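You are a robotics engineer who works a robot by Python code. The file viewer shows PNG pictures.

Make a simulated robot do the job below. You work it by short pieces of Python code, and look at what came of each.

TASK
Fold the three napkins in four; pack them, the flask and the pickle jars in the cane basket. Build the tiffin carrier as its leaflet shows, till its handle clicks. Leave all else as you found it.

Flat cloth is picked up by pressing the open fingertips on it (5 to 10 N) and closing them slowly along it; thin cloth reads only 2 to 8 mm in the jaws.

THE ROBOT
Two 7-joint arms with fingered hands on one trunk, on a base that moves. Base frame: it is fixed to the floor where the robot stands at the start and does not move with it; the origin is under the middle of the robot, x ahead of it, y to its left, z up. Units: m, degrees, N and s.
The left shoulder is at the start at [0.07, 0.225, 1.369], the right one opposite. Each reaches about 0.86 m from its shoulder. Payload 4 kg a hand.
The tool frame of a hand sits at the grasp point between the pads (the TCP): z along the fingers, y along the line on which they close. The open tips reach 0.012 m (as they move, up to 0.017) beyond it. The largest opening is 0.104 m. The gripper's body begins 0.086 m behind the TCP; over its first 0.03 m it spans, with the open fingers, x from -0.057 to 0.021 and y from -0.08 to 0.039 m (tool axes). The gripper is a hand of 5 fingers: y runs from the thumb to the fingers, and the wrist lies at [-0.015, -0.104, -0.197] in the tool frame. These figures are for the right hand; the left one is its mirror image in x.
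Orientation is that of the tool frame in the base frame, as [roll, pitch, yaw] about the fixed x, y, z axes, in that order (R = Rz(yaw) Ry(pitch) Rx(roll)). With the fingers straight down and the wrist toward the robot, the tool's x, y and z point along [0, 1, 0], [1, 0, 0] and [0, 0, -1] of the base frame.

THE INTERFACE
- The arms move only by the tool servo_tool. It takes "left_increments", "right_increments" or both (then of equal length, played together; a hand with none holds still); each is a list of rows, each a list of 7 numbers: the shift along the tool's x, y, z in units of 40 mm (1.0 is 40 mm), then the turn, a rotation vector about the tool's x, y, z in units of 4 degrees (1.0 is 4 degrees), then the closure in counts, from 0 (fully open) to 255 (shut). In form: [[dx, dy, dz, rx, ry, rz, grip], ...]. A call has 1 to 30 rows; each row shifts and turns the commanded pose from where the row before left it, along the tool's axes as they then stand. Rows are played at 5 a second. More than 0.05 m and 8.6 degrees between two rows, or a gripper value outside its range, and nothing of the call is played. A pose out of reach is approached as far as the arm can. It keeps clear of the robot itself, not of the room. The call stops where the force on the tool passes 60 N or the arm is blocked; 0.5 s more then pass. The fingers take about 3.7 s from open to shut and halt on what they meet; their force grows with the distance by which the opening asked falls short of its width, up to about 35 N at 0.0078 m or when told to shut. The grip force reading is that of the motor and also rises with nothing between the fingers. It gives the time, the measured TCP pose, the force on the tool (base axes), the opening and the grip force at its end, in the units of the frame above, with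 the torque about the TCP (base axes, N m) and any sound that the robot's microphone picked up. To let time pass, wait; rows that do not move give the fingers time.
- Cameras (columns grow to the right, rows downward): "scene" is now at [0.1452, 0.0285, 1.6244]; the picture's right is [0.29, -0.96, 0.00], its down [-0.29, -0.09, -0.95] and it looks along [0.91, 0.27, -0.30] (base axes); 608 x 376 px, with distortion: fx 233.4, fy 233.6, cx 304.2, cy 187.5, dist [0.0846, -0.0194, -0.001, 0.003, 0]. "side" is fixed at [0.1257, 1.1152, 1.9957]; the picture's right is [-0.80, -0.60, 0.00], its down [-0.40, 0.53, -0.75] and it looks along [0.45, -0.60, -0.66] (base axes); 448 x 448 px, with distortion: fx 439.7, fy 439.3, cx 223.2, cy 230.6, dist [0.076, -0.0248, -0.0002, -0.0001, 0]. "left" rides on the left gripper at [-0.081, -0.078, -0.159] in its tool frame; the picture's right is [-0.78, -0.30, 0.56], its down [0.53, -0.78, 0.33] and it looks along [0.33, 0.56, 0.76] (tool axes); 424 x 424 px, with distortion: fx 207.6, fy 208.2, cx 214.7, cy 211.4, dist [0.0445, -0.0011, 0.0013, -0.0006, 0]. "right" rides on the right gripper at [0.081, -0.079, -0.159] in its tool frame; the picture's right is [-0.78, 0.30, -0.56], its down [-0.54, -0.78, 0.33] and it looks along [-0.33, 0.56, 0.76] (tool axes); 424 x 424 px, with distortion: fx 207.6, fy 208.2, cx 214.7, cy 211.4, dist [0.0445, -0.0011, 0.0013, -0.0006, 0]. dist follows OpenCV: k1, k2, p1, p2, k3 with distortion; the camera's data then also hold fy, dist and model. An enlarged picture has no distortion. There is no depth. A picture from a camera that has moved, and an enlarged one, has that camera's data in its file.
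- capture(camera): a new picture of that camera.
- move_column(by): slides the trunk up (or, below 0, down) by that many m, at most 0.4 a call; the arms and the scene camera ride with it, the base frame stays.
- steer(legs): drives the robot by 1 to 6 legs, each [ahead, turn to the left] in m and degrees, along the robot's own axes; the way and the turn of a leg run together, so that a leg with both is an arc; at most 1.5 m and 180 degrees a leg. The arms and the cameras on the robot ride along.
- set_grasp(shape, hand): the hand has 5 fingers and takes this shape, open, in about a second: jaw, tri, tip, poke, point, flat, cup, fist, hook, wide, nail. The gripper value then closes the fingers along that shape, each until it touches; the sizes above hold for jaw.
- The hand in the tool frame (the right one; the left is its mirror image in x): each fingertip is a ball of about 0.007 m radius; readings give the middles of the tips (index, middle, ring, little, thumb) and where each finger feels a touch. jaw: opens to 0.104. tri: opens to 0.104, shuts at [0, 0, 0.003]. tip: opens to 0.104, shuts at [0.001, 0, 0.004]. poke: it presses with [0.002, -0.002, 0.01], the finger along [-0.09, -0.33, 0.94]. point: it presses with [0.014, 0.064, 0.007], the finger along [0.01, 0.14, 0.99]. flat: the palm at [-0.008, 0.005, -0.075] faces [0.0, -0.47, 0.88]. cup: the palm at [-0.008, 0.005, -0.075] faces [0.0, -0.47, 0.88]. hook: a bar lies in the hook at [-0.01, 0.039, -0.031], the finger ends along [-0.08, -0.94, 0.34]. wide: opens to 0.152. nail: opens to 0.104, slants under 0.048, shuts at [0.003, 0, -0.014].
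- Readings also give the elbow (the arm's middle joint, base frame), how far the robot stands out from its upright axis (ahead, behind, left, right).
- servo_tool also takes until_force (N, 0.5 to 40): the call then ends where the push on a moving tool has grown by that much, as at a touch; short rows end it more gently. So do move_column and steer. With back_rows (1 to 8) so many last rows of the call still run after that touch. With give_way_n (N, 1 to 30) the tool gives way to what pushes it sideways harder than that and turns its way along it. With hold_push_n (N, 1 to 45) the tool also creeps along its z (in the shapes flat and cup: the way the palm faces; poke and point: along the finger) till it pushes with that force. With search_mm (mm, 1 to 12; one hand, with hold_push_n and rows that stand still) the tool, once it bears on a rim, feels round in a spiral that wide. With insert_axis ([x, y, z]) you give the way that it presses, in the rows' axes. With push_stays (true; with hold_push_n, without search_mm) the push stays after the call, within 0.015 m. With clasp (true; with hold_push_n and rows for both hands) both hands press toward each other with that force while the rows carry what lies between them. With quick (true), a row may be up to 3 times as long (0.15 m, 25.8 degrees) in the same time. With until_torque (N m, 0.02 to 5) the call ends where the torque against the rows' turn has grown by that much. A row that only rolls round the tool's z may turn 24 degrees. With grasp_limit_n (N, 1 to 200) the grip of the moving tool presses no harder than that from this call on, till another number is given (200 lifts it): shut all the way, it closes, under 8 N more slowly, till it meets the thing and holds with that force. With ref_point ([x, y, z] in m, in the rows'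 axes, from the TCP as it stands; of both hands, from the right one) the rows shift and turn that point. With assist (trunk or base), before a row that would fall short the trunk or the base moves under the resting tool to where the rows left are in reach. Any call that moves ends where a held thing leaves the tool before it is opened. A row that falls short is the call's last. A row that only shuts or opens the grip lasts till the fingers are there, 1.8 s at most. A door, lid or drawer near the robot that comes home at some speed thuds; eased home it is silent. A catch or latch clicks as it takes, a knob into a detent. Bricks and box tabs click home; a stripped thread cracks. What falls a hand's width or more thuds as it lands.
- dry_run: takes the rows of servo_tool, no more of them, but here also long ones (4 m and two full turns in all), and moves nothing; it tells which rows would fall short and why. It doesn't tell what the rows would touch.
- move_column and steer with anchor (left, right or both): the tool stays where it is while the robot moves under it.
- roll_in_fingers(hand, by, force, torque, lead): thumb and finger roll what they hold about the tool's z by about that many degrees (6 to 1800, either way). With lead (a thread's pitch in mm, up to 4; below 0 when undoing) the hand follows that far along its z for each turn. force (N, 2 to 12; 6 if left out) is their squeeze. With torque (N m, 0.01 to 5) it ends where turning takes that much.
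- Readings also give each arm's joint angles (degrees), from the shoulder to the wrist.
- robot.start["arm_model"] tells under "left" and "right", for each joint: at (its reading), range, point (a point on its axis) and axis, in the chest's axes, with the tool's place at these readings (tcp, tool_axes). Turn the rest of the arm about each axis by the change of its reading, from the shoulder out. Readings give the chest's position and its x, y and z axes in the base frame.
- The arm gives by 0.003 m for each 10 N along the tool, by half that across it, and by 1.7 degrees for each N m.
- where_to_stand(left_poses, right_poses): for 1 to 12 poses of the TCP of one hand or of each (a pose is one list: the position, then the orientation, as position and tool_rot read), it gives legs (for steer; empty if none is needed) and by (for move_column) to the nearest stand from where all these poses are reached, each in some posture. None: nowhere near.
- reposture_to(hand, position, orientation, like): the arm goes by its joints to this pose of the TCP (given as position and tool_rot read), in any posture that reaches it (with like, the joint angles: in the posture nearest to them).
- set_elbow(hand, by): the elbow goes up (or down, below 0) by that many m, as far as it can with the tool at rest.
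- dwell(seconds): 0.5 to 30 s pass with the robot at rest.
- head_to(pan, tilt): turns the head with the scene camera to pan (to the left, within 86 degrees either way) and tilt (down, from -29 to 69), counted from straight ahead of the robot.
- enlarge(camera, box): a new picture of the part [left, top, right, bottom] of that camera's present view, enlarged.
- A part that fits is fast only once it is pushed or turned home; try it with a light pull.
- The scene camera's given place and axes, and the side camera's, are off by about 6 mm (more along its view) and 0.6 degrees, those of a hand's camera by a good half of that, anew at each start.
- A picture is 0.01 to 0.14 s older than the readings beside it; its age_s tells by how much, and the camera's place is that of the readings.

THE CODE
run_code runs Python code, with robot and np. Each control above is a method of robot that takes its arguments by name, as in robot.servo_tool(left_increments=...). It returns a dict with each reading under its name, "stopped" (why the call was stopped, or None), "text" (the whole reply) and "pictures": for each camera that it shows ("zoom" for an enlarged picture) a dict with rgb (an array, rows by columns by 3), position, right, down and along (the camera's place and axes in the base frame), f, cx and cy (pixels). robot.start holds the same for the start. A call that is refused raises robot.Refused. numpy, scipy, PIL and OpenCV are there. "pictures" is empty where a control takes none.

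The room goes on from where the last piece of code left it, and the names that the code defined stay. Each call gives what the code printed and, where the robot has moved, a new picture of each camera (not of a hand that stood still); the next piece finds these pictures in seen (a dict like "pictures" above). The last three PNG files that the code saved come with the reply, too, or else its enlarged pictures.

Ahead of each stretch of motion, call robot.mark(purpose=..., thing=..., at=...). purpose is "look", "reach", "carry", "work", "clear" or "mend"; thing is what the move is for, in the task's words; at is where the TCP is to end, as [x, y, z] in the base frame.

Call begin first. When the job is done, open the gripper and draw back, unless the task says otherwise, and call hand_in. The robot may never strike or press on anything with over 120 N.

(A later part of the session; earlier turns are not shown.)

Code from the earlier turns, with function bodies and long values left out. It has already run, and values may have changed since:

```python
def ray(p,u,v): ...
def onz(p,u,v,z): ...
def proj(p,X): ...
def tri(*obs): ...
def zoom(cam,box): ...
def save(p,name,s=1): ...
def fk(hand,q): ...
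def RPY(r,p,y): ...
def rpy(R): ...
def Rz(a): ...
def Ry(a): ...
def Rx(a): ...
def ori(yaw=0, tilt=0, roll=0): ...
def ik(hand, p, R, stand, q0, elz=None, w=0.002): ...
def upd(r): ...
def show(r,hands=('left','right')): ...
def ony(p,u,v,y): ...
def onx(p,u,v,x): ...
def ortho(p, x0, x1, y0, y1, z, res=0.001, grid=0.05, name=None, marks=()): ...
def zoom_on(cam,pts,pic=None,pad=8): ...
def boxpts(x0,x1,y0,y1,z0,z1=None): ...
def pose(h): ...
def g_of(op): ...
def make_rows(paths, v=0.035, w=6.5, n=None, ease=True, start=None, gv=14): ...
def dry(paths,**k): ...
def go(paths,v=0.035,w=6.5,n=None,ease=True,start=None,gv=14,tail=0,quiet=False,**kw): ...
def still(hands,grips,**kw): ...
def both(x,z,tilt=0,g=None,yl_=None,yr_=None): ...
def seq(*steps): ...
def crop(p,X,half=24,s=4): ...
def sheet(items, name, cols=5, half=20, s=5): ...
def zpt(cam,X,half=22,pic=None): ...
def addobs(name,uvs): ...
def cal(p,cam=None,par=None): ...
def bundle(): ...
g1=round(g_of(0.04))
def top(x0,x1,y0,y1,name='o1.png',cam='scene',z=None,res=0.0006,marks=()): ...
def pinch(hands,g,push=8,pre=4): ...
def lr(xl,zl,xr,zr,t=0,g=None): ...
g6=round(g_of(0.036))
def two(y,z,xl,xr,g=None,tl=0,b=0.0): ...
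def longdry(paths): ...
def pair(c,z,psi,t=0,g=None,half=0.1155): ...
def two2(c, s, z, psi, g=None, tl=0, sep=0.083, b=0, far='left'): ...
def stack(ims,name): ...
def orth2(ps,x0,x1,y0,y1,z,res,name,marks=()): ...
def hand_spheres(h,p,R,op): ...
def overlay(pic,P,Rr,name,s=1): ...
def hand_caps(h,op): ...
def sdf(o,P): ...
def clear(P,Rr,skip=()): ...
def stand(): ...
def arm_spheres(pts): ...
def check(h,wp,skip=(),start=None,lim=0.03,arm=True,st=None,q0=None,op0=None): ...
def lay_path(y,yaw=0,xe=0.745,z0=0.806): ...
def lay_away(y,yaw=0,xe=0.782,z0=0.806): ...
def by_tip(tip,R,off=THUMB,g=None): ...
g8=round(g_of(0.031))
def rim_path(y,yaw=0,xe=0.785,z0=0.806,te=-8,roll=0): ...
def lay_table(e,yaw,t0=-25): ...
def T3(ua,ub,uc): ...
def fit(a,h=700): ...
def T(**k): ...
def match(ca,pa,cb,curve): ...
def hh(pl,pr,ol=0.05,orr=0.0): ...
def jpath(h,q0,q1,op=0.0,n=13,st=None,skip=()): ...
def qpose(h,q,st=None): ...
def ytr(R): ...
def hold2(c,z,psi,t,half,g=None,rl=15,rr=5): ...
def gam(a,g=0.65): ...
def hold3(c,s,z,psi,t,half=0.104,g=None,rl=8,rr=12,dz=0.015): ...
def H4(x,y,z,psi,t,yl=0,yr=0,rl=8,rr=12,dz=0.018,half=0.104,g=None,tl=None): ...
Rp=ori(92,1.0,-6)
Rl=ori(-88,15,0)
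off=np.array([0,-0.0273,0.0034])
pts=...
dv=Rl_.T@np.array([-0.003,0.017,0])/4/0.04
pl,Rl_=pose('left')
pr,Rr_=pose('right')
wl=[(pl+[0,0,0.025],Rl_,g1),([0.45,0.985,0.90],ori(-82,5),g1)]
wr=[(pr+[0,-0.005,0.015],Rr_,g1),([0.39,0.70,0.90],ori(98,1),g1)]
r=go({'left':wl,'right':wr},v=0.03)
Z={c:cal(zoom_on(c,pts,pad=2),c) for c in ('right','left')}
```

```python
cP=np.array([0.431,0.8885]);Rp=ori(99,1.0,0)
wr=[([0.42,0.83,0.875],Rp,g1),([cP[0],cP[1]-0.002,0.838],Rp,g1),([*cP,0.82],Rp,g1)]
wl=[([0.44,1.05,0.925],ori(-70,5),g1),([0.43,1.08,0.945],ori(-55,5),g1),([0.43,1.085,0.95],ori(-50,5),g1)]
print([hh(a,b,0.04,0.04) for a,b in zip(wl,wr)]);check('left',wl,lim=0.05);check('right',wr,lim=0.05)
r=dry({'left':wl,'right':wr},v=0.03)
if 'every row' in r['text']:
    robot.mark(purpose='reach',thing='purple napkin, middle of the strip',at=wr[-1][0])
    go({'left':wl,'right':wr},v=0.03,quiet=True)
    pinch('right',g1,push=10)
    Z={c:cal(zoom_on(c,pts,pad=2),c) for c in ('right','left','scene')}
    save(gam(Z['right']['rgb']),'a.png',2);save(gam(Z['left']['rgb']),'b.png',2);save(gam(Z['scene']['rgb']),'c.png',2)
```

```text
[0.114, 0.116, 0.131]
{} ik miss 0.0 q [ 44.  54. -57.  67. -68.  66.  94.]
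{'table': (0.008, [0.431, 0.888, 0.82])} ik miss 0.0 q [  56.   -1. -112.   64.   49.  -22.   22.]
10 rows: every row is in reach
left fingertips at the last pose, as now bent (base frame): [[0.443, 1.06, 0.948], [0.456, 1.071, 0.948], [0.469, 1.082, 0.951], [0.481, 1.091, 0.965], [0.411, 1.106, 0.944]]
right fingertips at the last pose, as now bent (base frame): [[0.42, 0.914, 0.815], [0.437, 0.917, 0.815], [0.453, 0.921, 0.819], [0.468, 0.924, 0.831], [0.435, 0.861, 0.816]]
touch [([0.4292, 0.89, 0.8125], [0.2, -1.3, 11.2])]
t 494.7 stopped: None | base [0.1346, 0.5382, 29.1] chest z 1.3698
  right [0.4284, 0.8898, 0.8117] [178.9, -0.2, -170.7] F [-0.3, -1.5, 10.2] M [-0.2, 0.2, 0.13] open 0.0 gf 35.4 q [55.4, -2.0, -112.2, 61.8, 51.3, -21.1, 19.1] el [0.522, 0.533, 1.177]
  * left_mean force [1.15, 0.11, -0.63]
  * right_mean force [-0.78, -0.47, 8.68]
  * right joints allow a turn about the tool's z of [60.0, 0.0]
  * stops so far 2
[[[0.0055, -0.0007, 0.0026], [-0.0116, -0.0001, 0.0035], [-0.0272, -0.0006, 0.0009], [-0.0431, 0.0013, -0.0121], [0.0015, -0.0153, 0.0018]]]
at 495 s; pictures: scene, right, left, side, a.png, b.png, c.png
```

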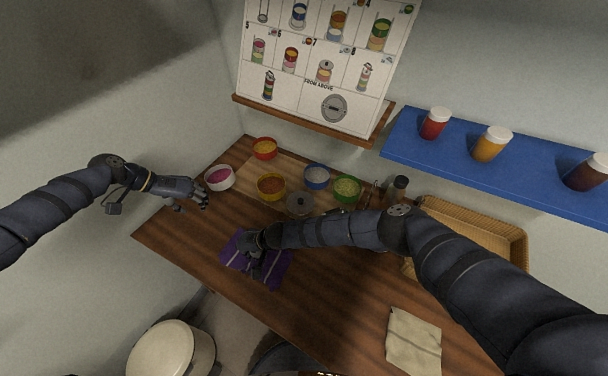

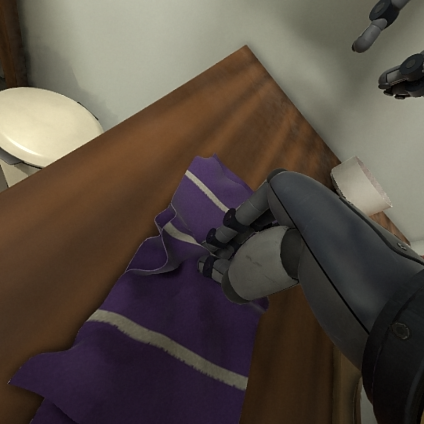

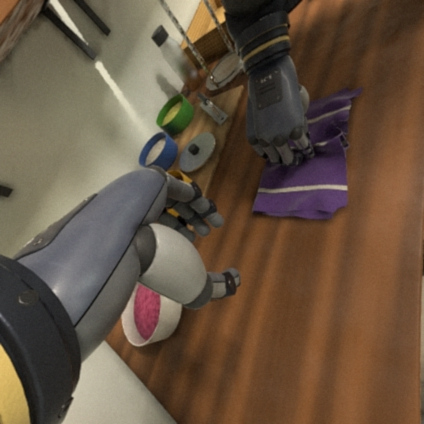

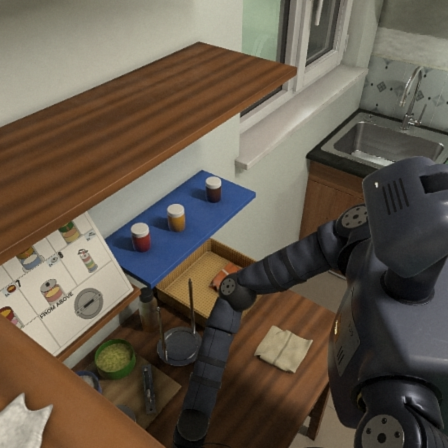

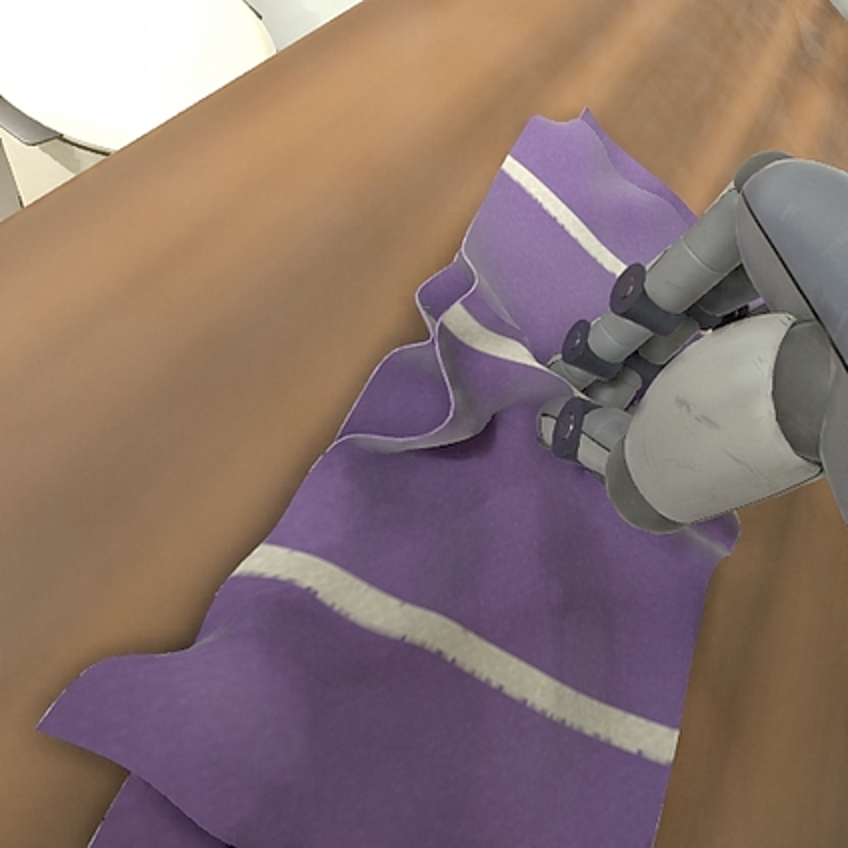

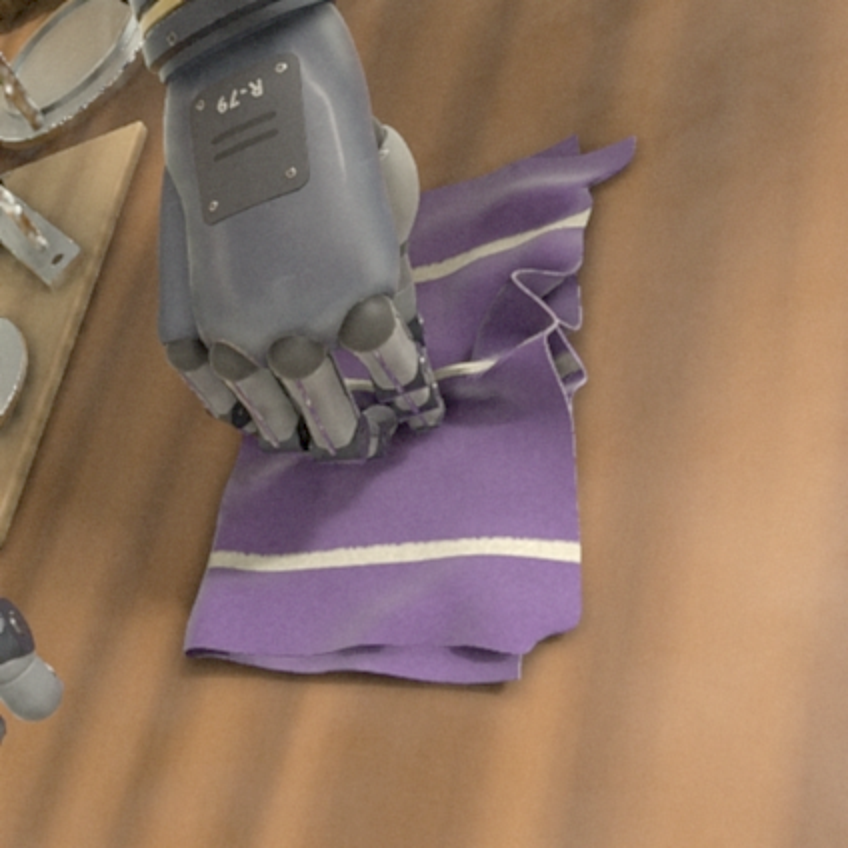

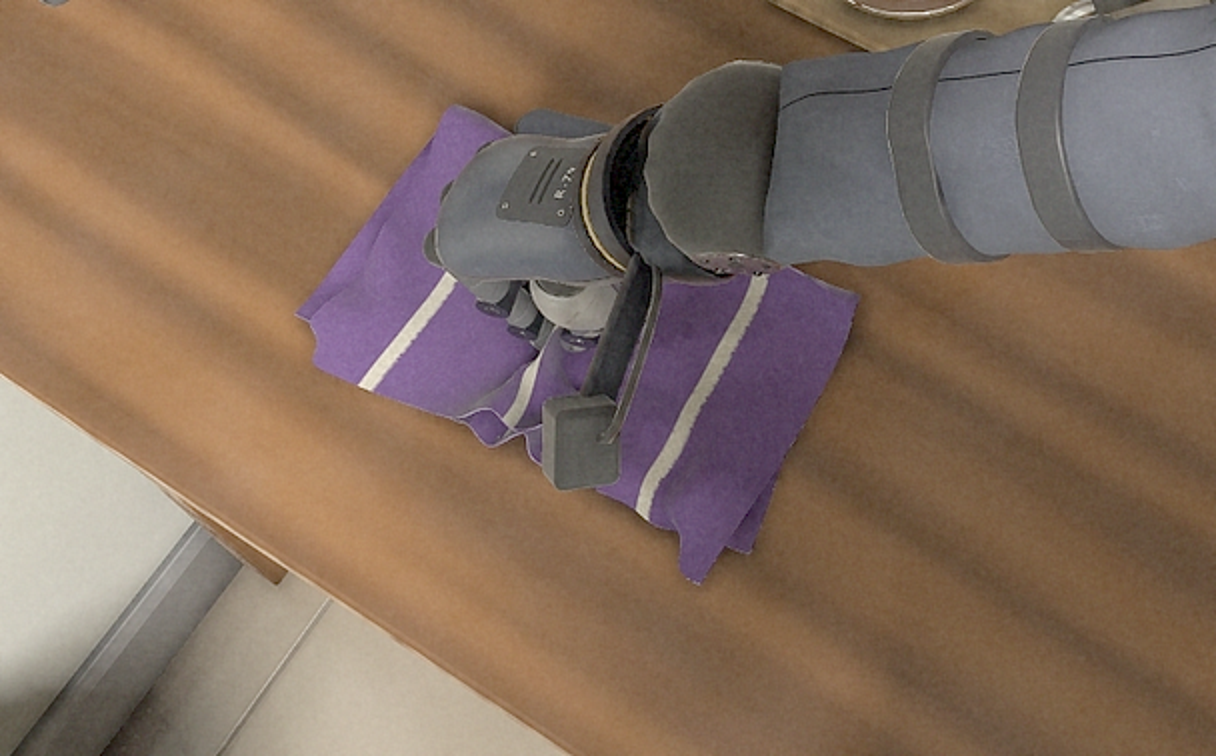

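```python
pr,Rr_=pose('right')
robot.mark(purpose='work',thing='purple napkin, second fold',at=[0.43,0.885,0.865])
r=go({'right':[([0.429,0.888,0.865],Rr_)]},v=0.015);print(r['right_fingertips'])
Z={c:cal(zoom_on(c,pts,pad=2),c) for c in ('right','left','scene')}
save(gam(Z['right']['rgb']),'a.png',2);save(gam(Z['left']['rgb']),'b.png',2);save(gam(Z['scene']['rgb']),'c.png',2)
```

```text
t 496.4 stopped: None | base [0.1346, 0.5383, 29.1] chest z 1.37
  right [0.4299, 0.887, 0.8597] [179.0, -0.2, -170.8] F [-0.5, 1.7, -0.2] M [-0.22, -0.05, 0.12] open 0.0 gf 34.5 q [57.2, 3.0, -105.2, 73.2, 47.6, -30.0, 20.4] el [0.543, 0.513, 1.186]
  * right joints allow a turn about the tool's z of [70.0, -10.0]
  * stops so far 2
[[0.0055, -0.0007, 0.0026], [-0.0107, -0.0002, 0.0043], [-0.0272, -0.0006, 0.0009], [-0.0431, 0.0013, -0.0121], [0.0017, -0.0139, 0.0015]]
at 496 s; pictures: scene, right, side, a.png, b.png, c.png
```

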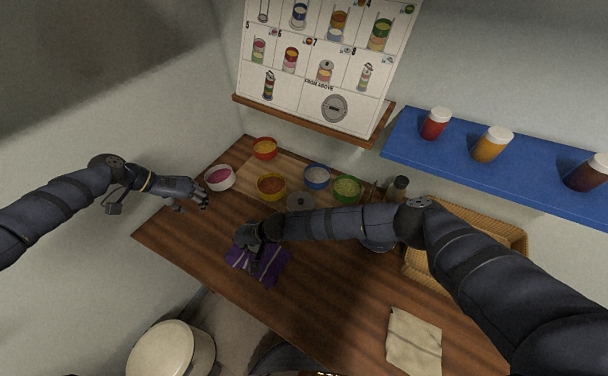

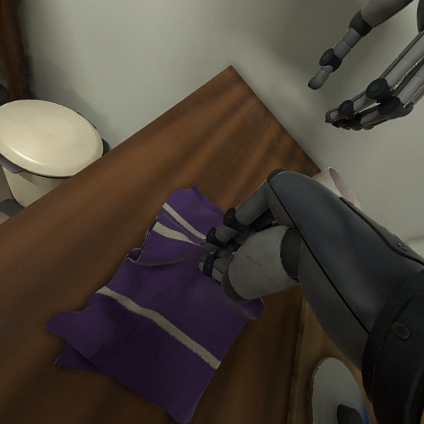

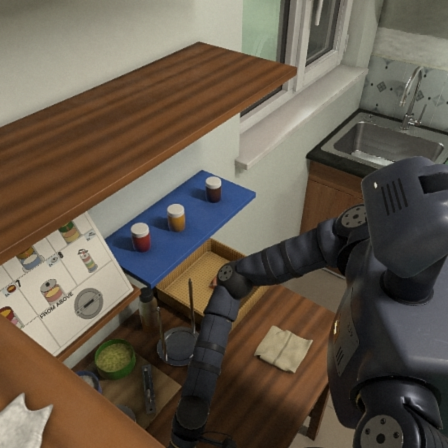

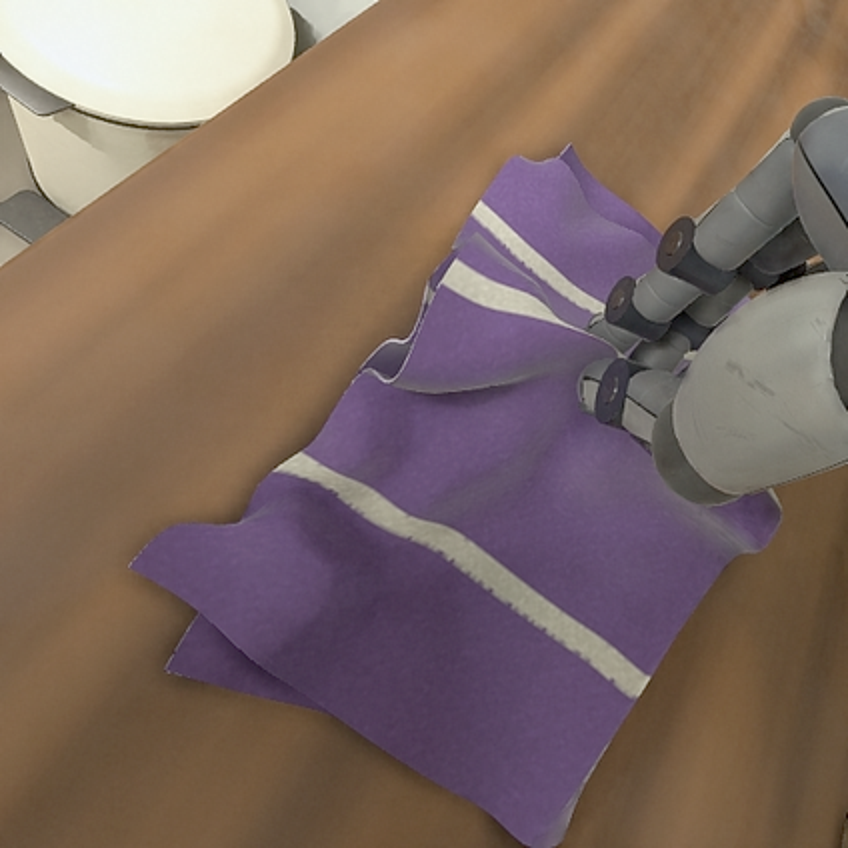

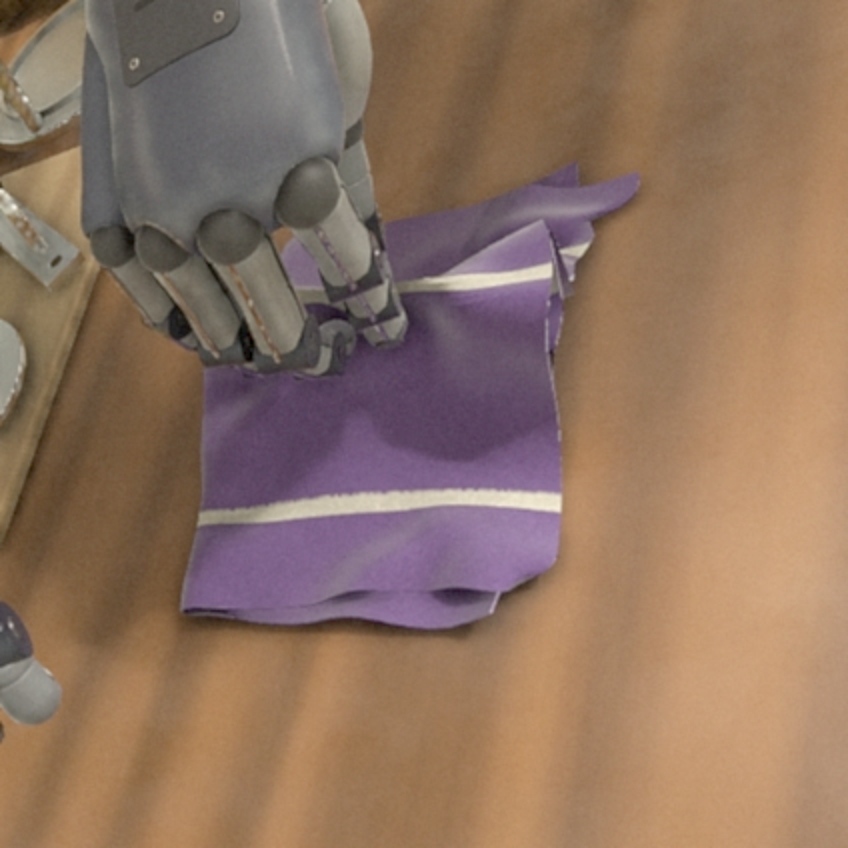

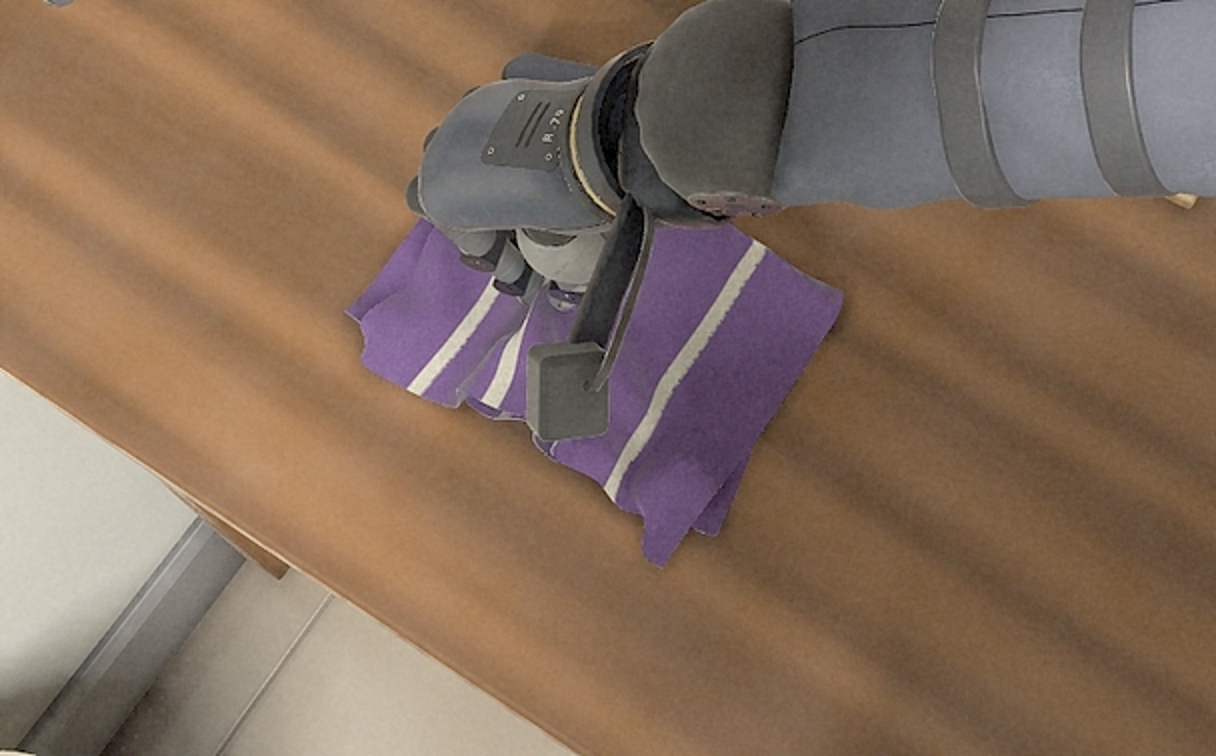

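```python
wr=[([0.43,0.885,0.93],Rr_),([0.44,0.865,0.962],ori(95,2)),([0.48,0.78,0.968],ori(80,3))]
r=dry({'right':wr},v=0.022)
if 'every row' in r['text']:
    robot.mark(purpose='work',thing='purple napkin, second fold',at=wr[-1][0])
    r=go({'right':wr},v=0.022,tail=2);print(r['right_fingertips'])
    pts=np.r_[np.array(boxpts(0.39,0.57,0.73,0.83,0.82)),np.array(boxpts(0.39,0.57,0.73,0.83,0.98))]
    Z={c:cal(zoom_on(c,pts,pad=2),c) for c in ('right','left','scene','side')}
    save(np.hstack([fit(gam(Z['right']['rgb']),848),fit(gam(Z['left']['rgb']),848)]),'a.png');save(gam(Z['side']['rgb']),'b.png',2);save(gam(Z['scene']['rgb']),'c.png',2)
```

```text
12 rows: every row is in reach
right fingertips at the last pose, as now bent (base frame): [[0.475, 0.78, 0.965], [0.492, 0.778, 0.964], [0.507, 0.775, 0.967], [0.523, 0.773, 0.98], [0.477, 0.767, 0.966]]
t 499.4 stopped: None | base [0.1346, 0.5383, 29.1] chest z 1.3699
  right [0.4796, 0.7796, 0.9682] [177.3, 0.1, 170.1] F [-0.9, 1.3, -1.8] M [0.06, -0.01, 0.12] open 0.0 gf 34.8 q [59.0, 27.8, -95.6, 111.2, 28.1, -52.1, 48.1] el [0.596, 0.384, 1.213]
  * left_mean force [0.25, 0.17, -0.15]
  * right_mean force [-0.99, 1.28, -1.83]
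  * right joints allow a turn about the tool's z of [130.0, -30.0]
  * stops so far 2
[[0.0051, 0.0005, 0.0035], [-0.0107, -0.0002, 0.0043], [-0.0272, -0.0006, 0.0009], [-0.0431, 0.0013, -0.0121], [0.0015, -0.0141, 0.0021]]
at 500 s; pictures: scene, right, side, a.png, b.png, c.png
```

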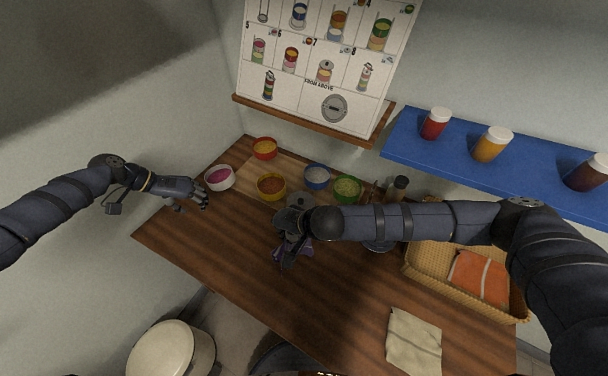

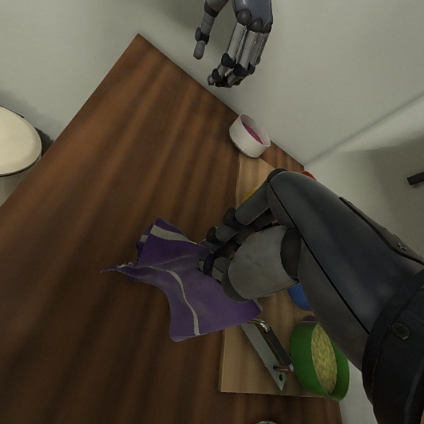

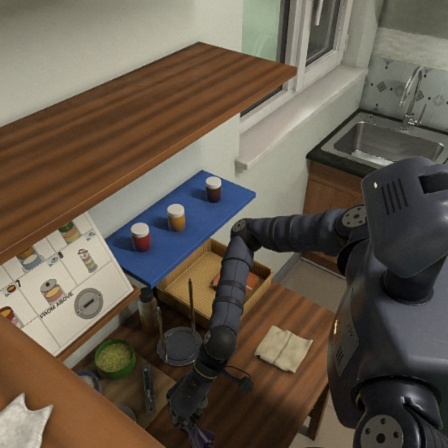

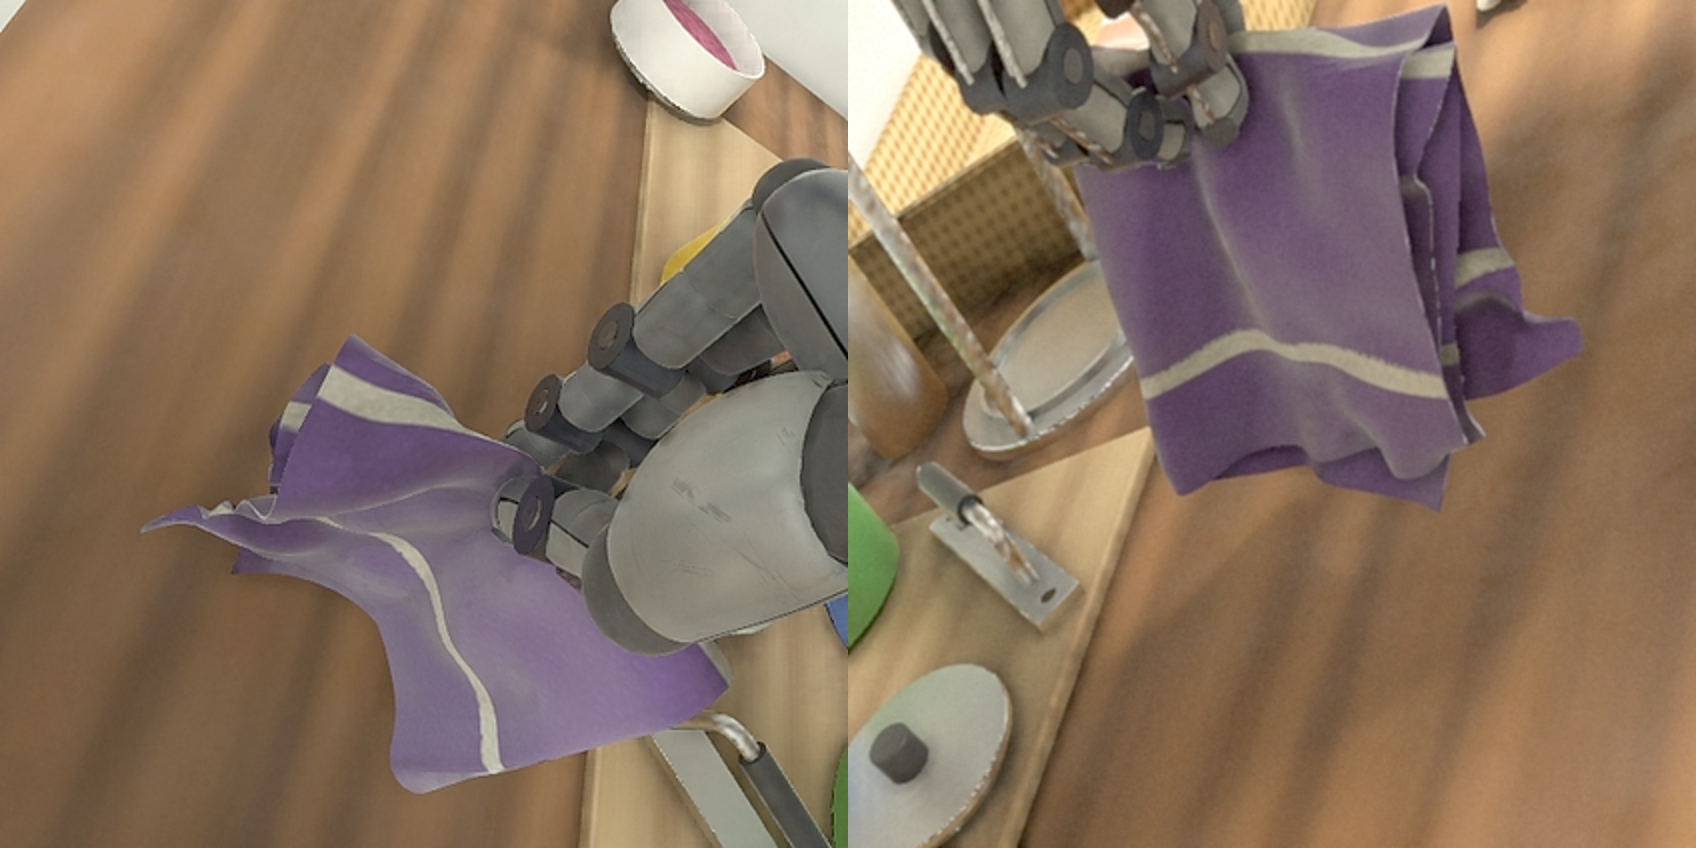

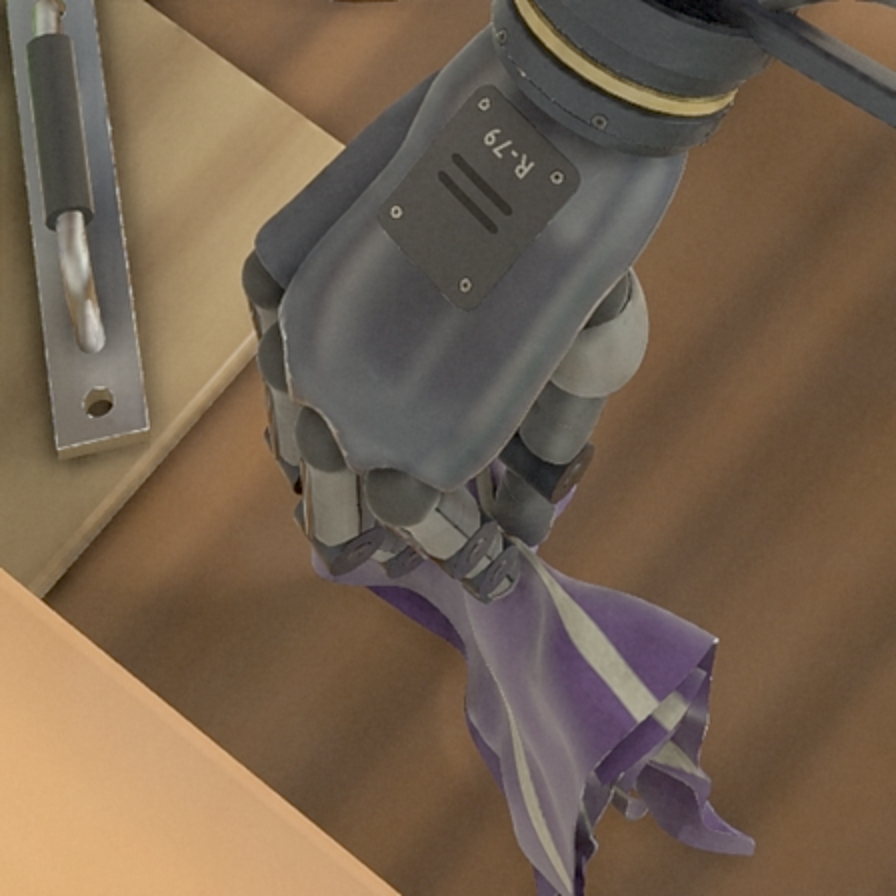

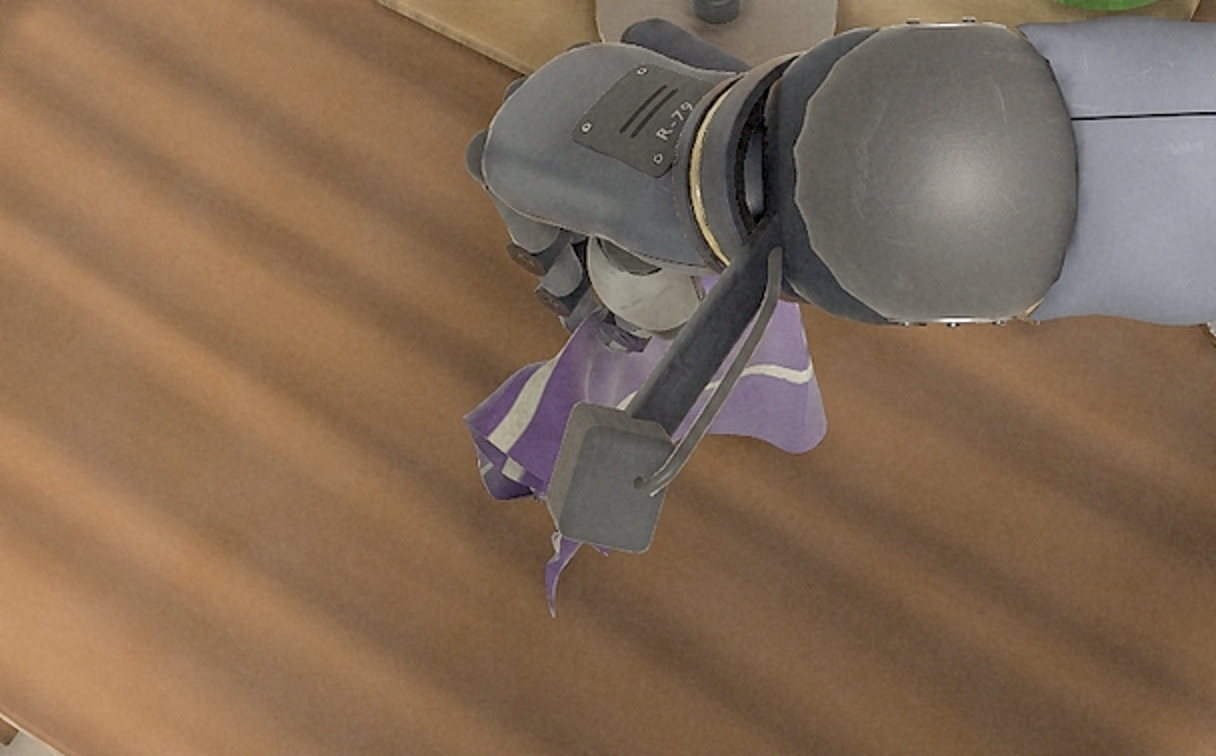

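```python
yb=0.364
w1=[([0.54,0.62,0.965],ori(50,8)),([0.565,0.46,0.962],ori(18,8,2)),([0.575,yb+0.005,0.958],ori(2,6,4))]
w2=rim_path(yb,0,roll=4)
check('right',w1+w2,lim=0.035,skip=('table',))
r=dry({'right':w1+w2},v=0.03)
```

```text
{'bkfloor': (0.009, [0.785, 0.364, 0.828]), 'rodR': (0.03, [0.779, 0.364, 0.836]), 'arm:blue': (0.03, [0.785, 0.364, 0.828])} ik miss 0.0 q [ 44.  64. -89.  77.  37. -30.  81.]
25 rows: every row is in reach
right fingertips at the last pose, as now bent (base frame): [[0.785, 0.371, 0.824], [0.785, 0.354, 0.822], [0.785, 0.337, 0.823], [0.788, 0.321, 0.835], [0.771, 0.366, 0.827]]
at 500 s; pictures: scene, side
```

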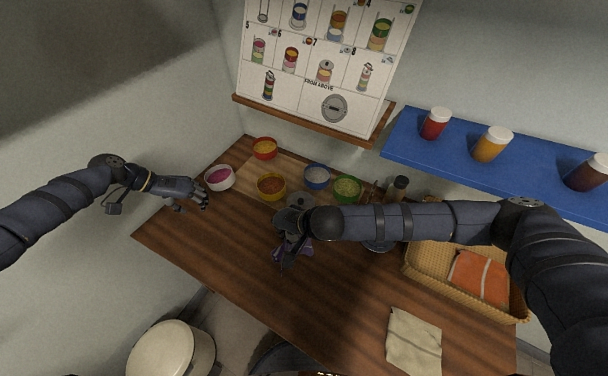

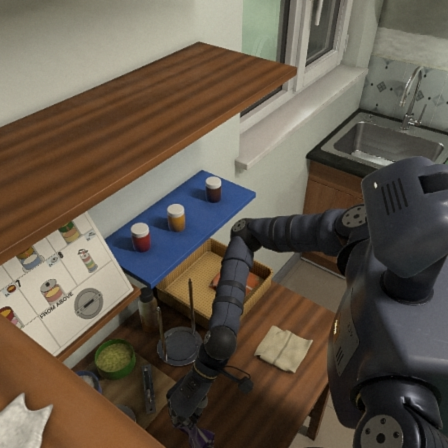

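```python
yb=0.361
w1=[([0.54,0.62,0.965],ori(50,8)),([0.562,0.46,0.962],ori(18,8,2)),([0.575,yb+0.002,0.958],ori(1,6,4))]
robot.mark(purpose='carry',thing='purple napkin',at=[0.785,yb,0.828])
r=go({'right':w1},v=0.035)
w2=rim_path(yb,0,roll=4)
check('right',w2,lim=0.035,skip=('table',));r=dry({'right':w2},v=0.02)
```

```text
t 503.3 stopped: None | base [0.1346, 0.5383, 29.1] chest z 1.3697
  right [0.5747, 0.3628, 0.9568] [174.0, -4.1, 90.8] F [0.1, 1.1, -1.6] M [-0.03, -0.13, -0.04] open 0.0 gf 35.2 q [20.4, 87.9, -85.5, 136.4, -16.6, -66.2, 125.2] el [0.477, 0.096, 1.34]
  * right joints allow a turn about the tool's z of [90.0, -60.0]
  * stops so far 2
{'bkfloor': (0.009, [0.785, 0.361, 0.828]), 'rodR': (0.033, [0.779, 0.361, 0.836]), 'arm:blue': (0.032, [0.785, 0.361, 0.828])} ik miss 0.0 q [ 41.  64. -85.  77.  37. -30.  78.]
15 rows: every row is in reach
right fingertips at the last pose, as now bent (base frame): [[0.786, 0.368, 0.824], [0.784, 0.351, 0.823], [0.785, 0.335, 0.825], [0.788, 0.318, 0.836], [0.773, 0.364, 0.828]]
at 504 s; pictures: scene, right, side
```

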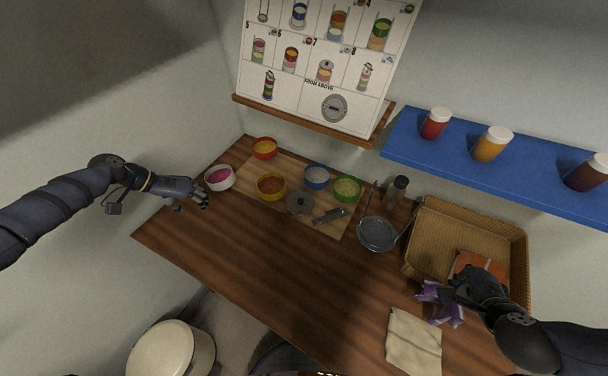

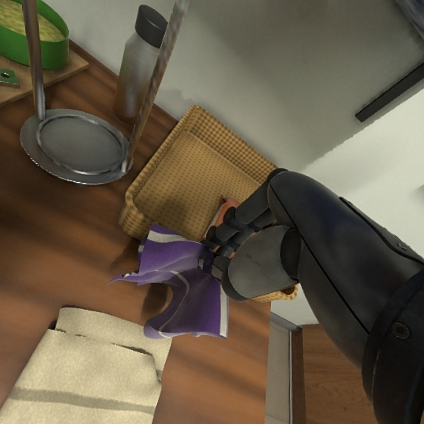

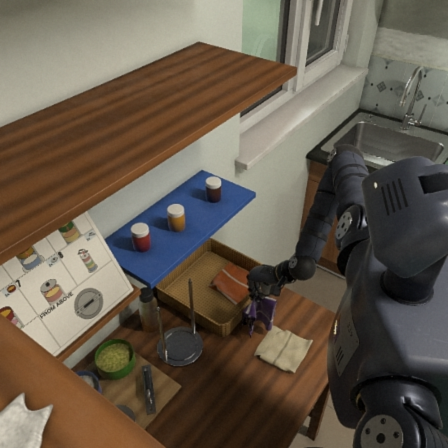

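```python
pts=np.r_[np.array(boxpts(0.51,0.63,0.28,0.45,0.82)),np.array(boxpts(0.51,0.63,0.28,0.45,0.97))]
Z={c:cal(zoom_on(c,pts,pad=2),c) for c in ('right','scene','side')}
save(gam(Z['right']['rgb']),'a.png',2);save(gam(Z['side']['rgb']),'b.png',2);save(gam(Z['scene']['rgb']),'c.png',2)
```

```text
at 504 s; pictures: a.png, b.png, c.png
```

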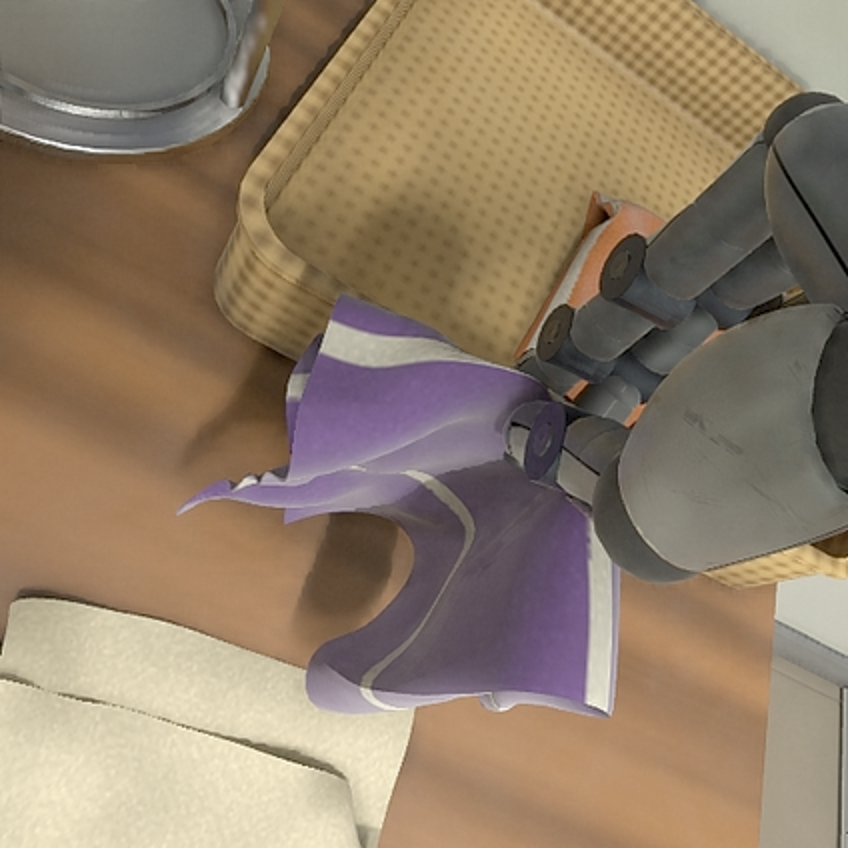

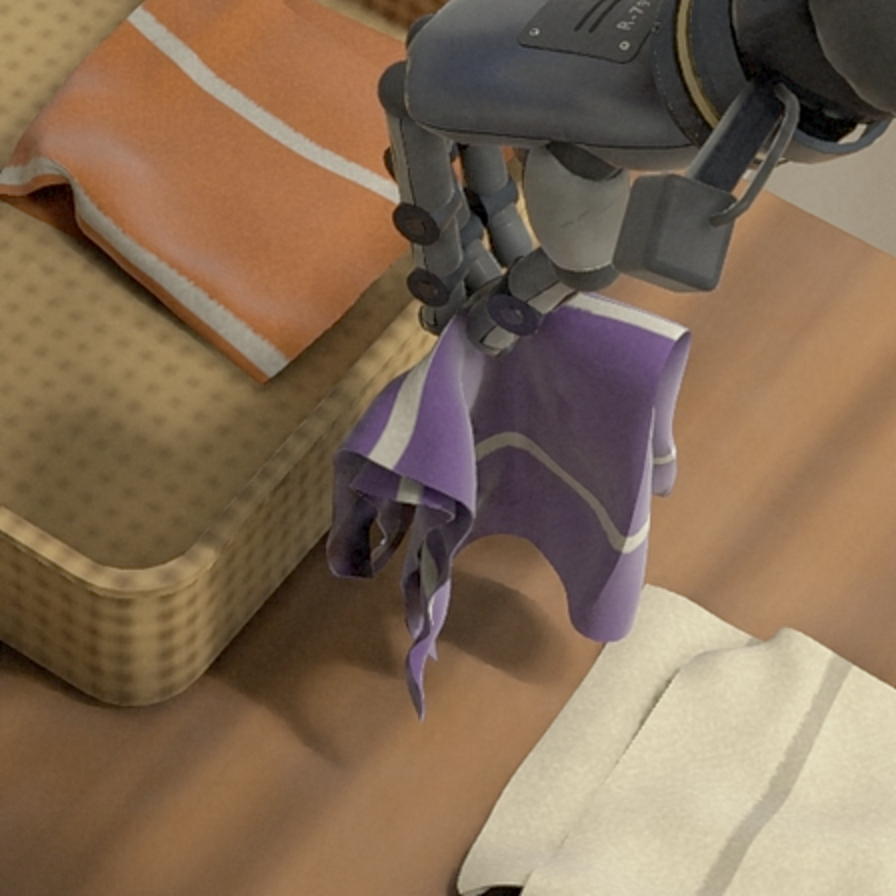

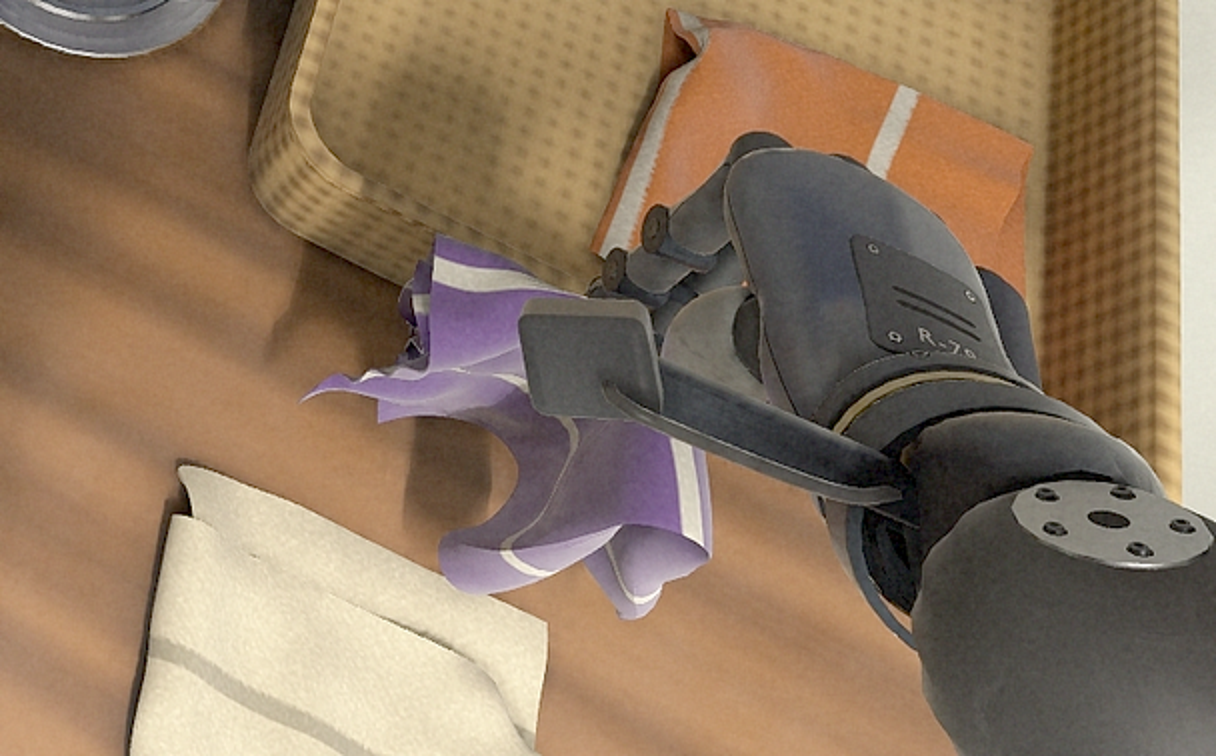

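```python
robot.mark(purpose='carry',thing='purple napkin',at=[0.785,yb,0.828])
r=go({'right':w2[:4]},v=0.02,until_force=15)
pts=np.r_[np.array(boxpts(0.60,0.83,0.27,0.46,0.81)),np.array(boxpts(0.60,0.8,0.27,0.46,0.9))]
Z={c:cal(zoom_on(c,pts,pad=2),c) for c in ('right','scene','side')}
save(gam(Z['right']['rgb']),'a.png',2);save(gam(Z['side']['rgb']),'b.png',2);save(gam(Z['scene']['rgb']),'c.png',2)
```

```text
t 511.2 stopped: None | base [0.1346, 0.5383, 29.1] chest z 1.3698
  right [0.7351, 0.3621, 0.8943] [179.9, -3.9, 90.1] F [0.6, 0.5, -2.7] M [0.11, -0.08, 0.14] open 0.0 gf 34.7 q [35.8, 76.3, -81.3, 102.7, 12.9, -41.8, 102.0] el [0.511, 0.13, 1.293]
  * right joints allow a turn about the tool's z of [140.0, -40.0]
  * stops so far 2
at 511 s; pictures: scene, right, side, a.png, b.png, c.png
```

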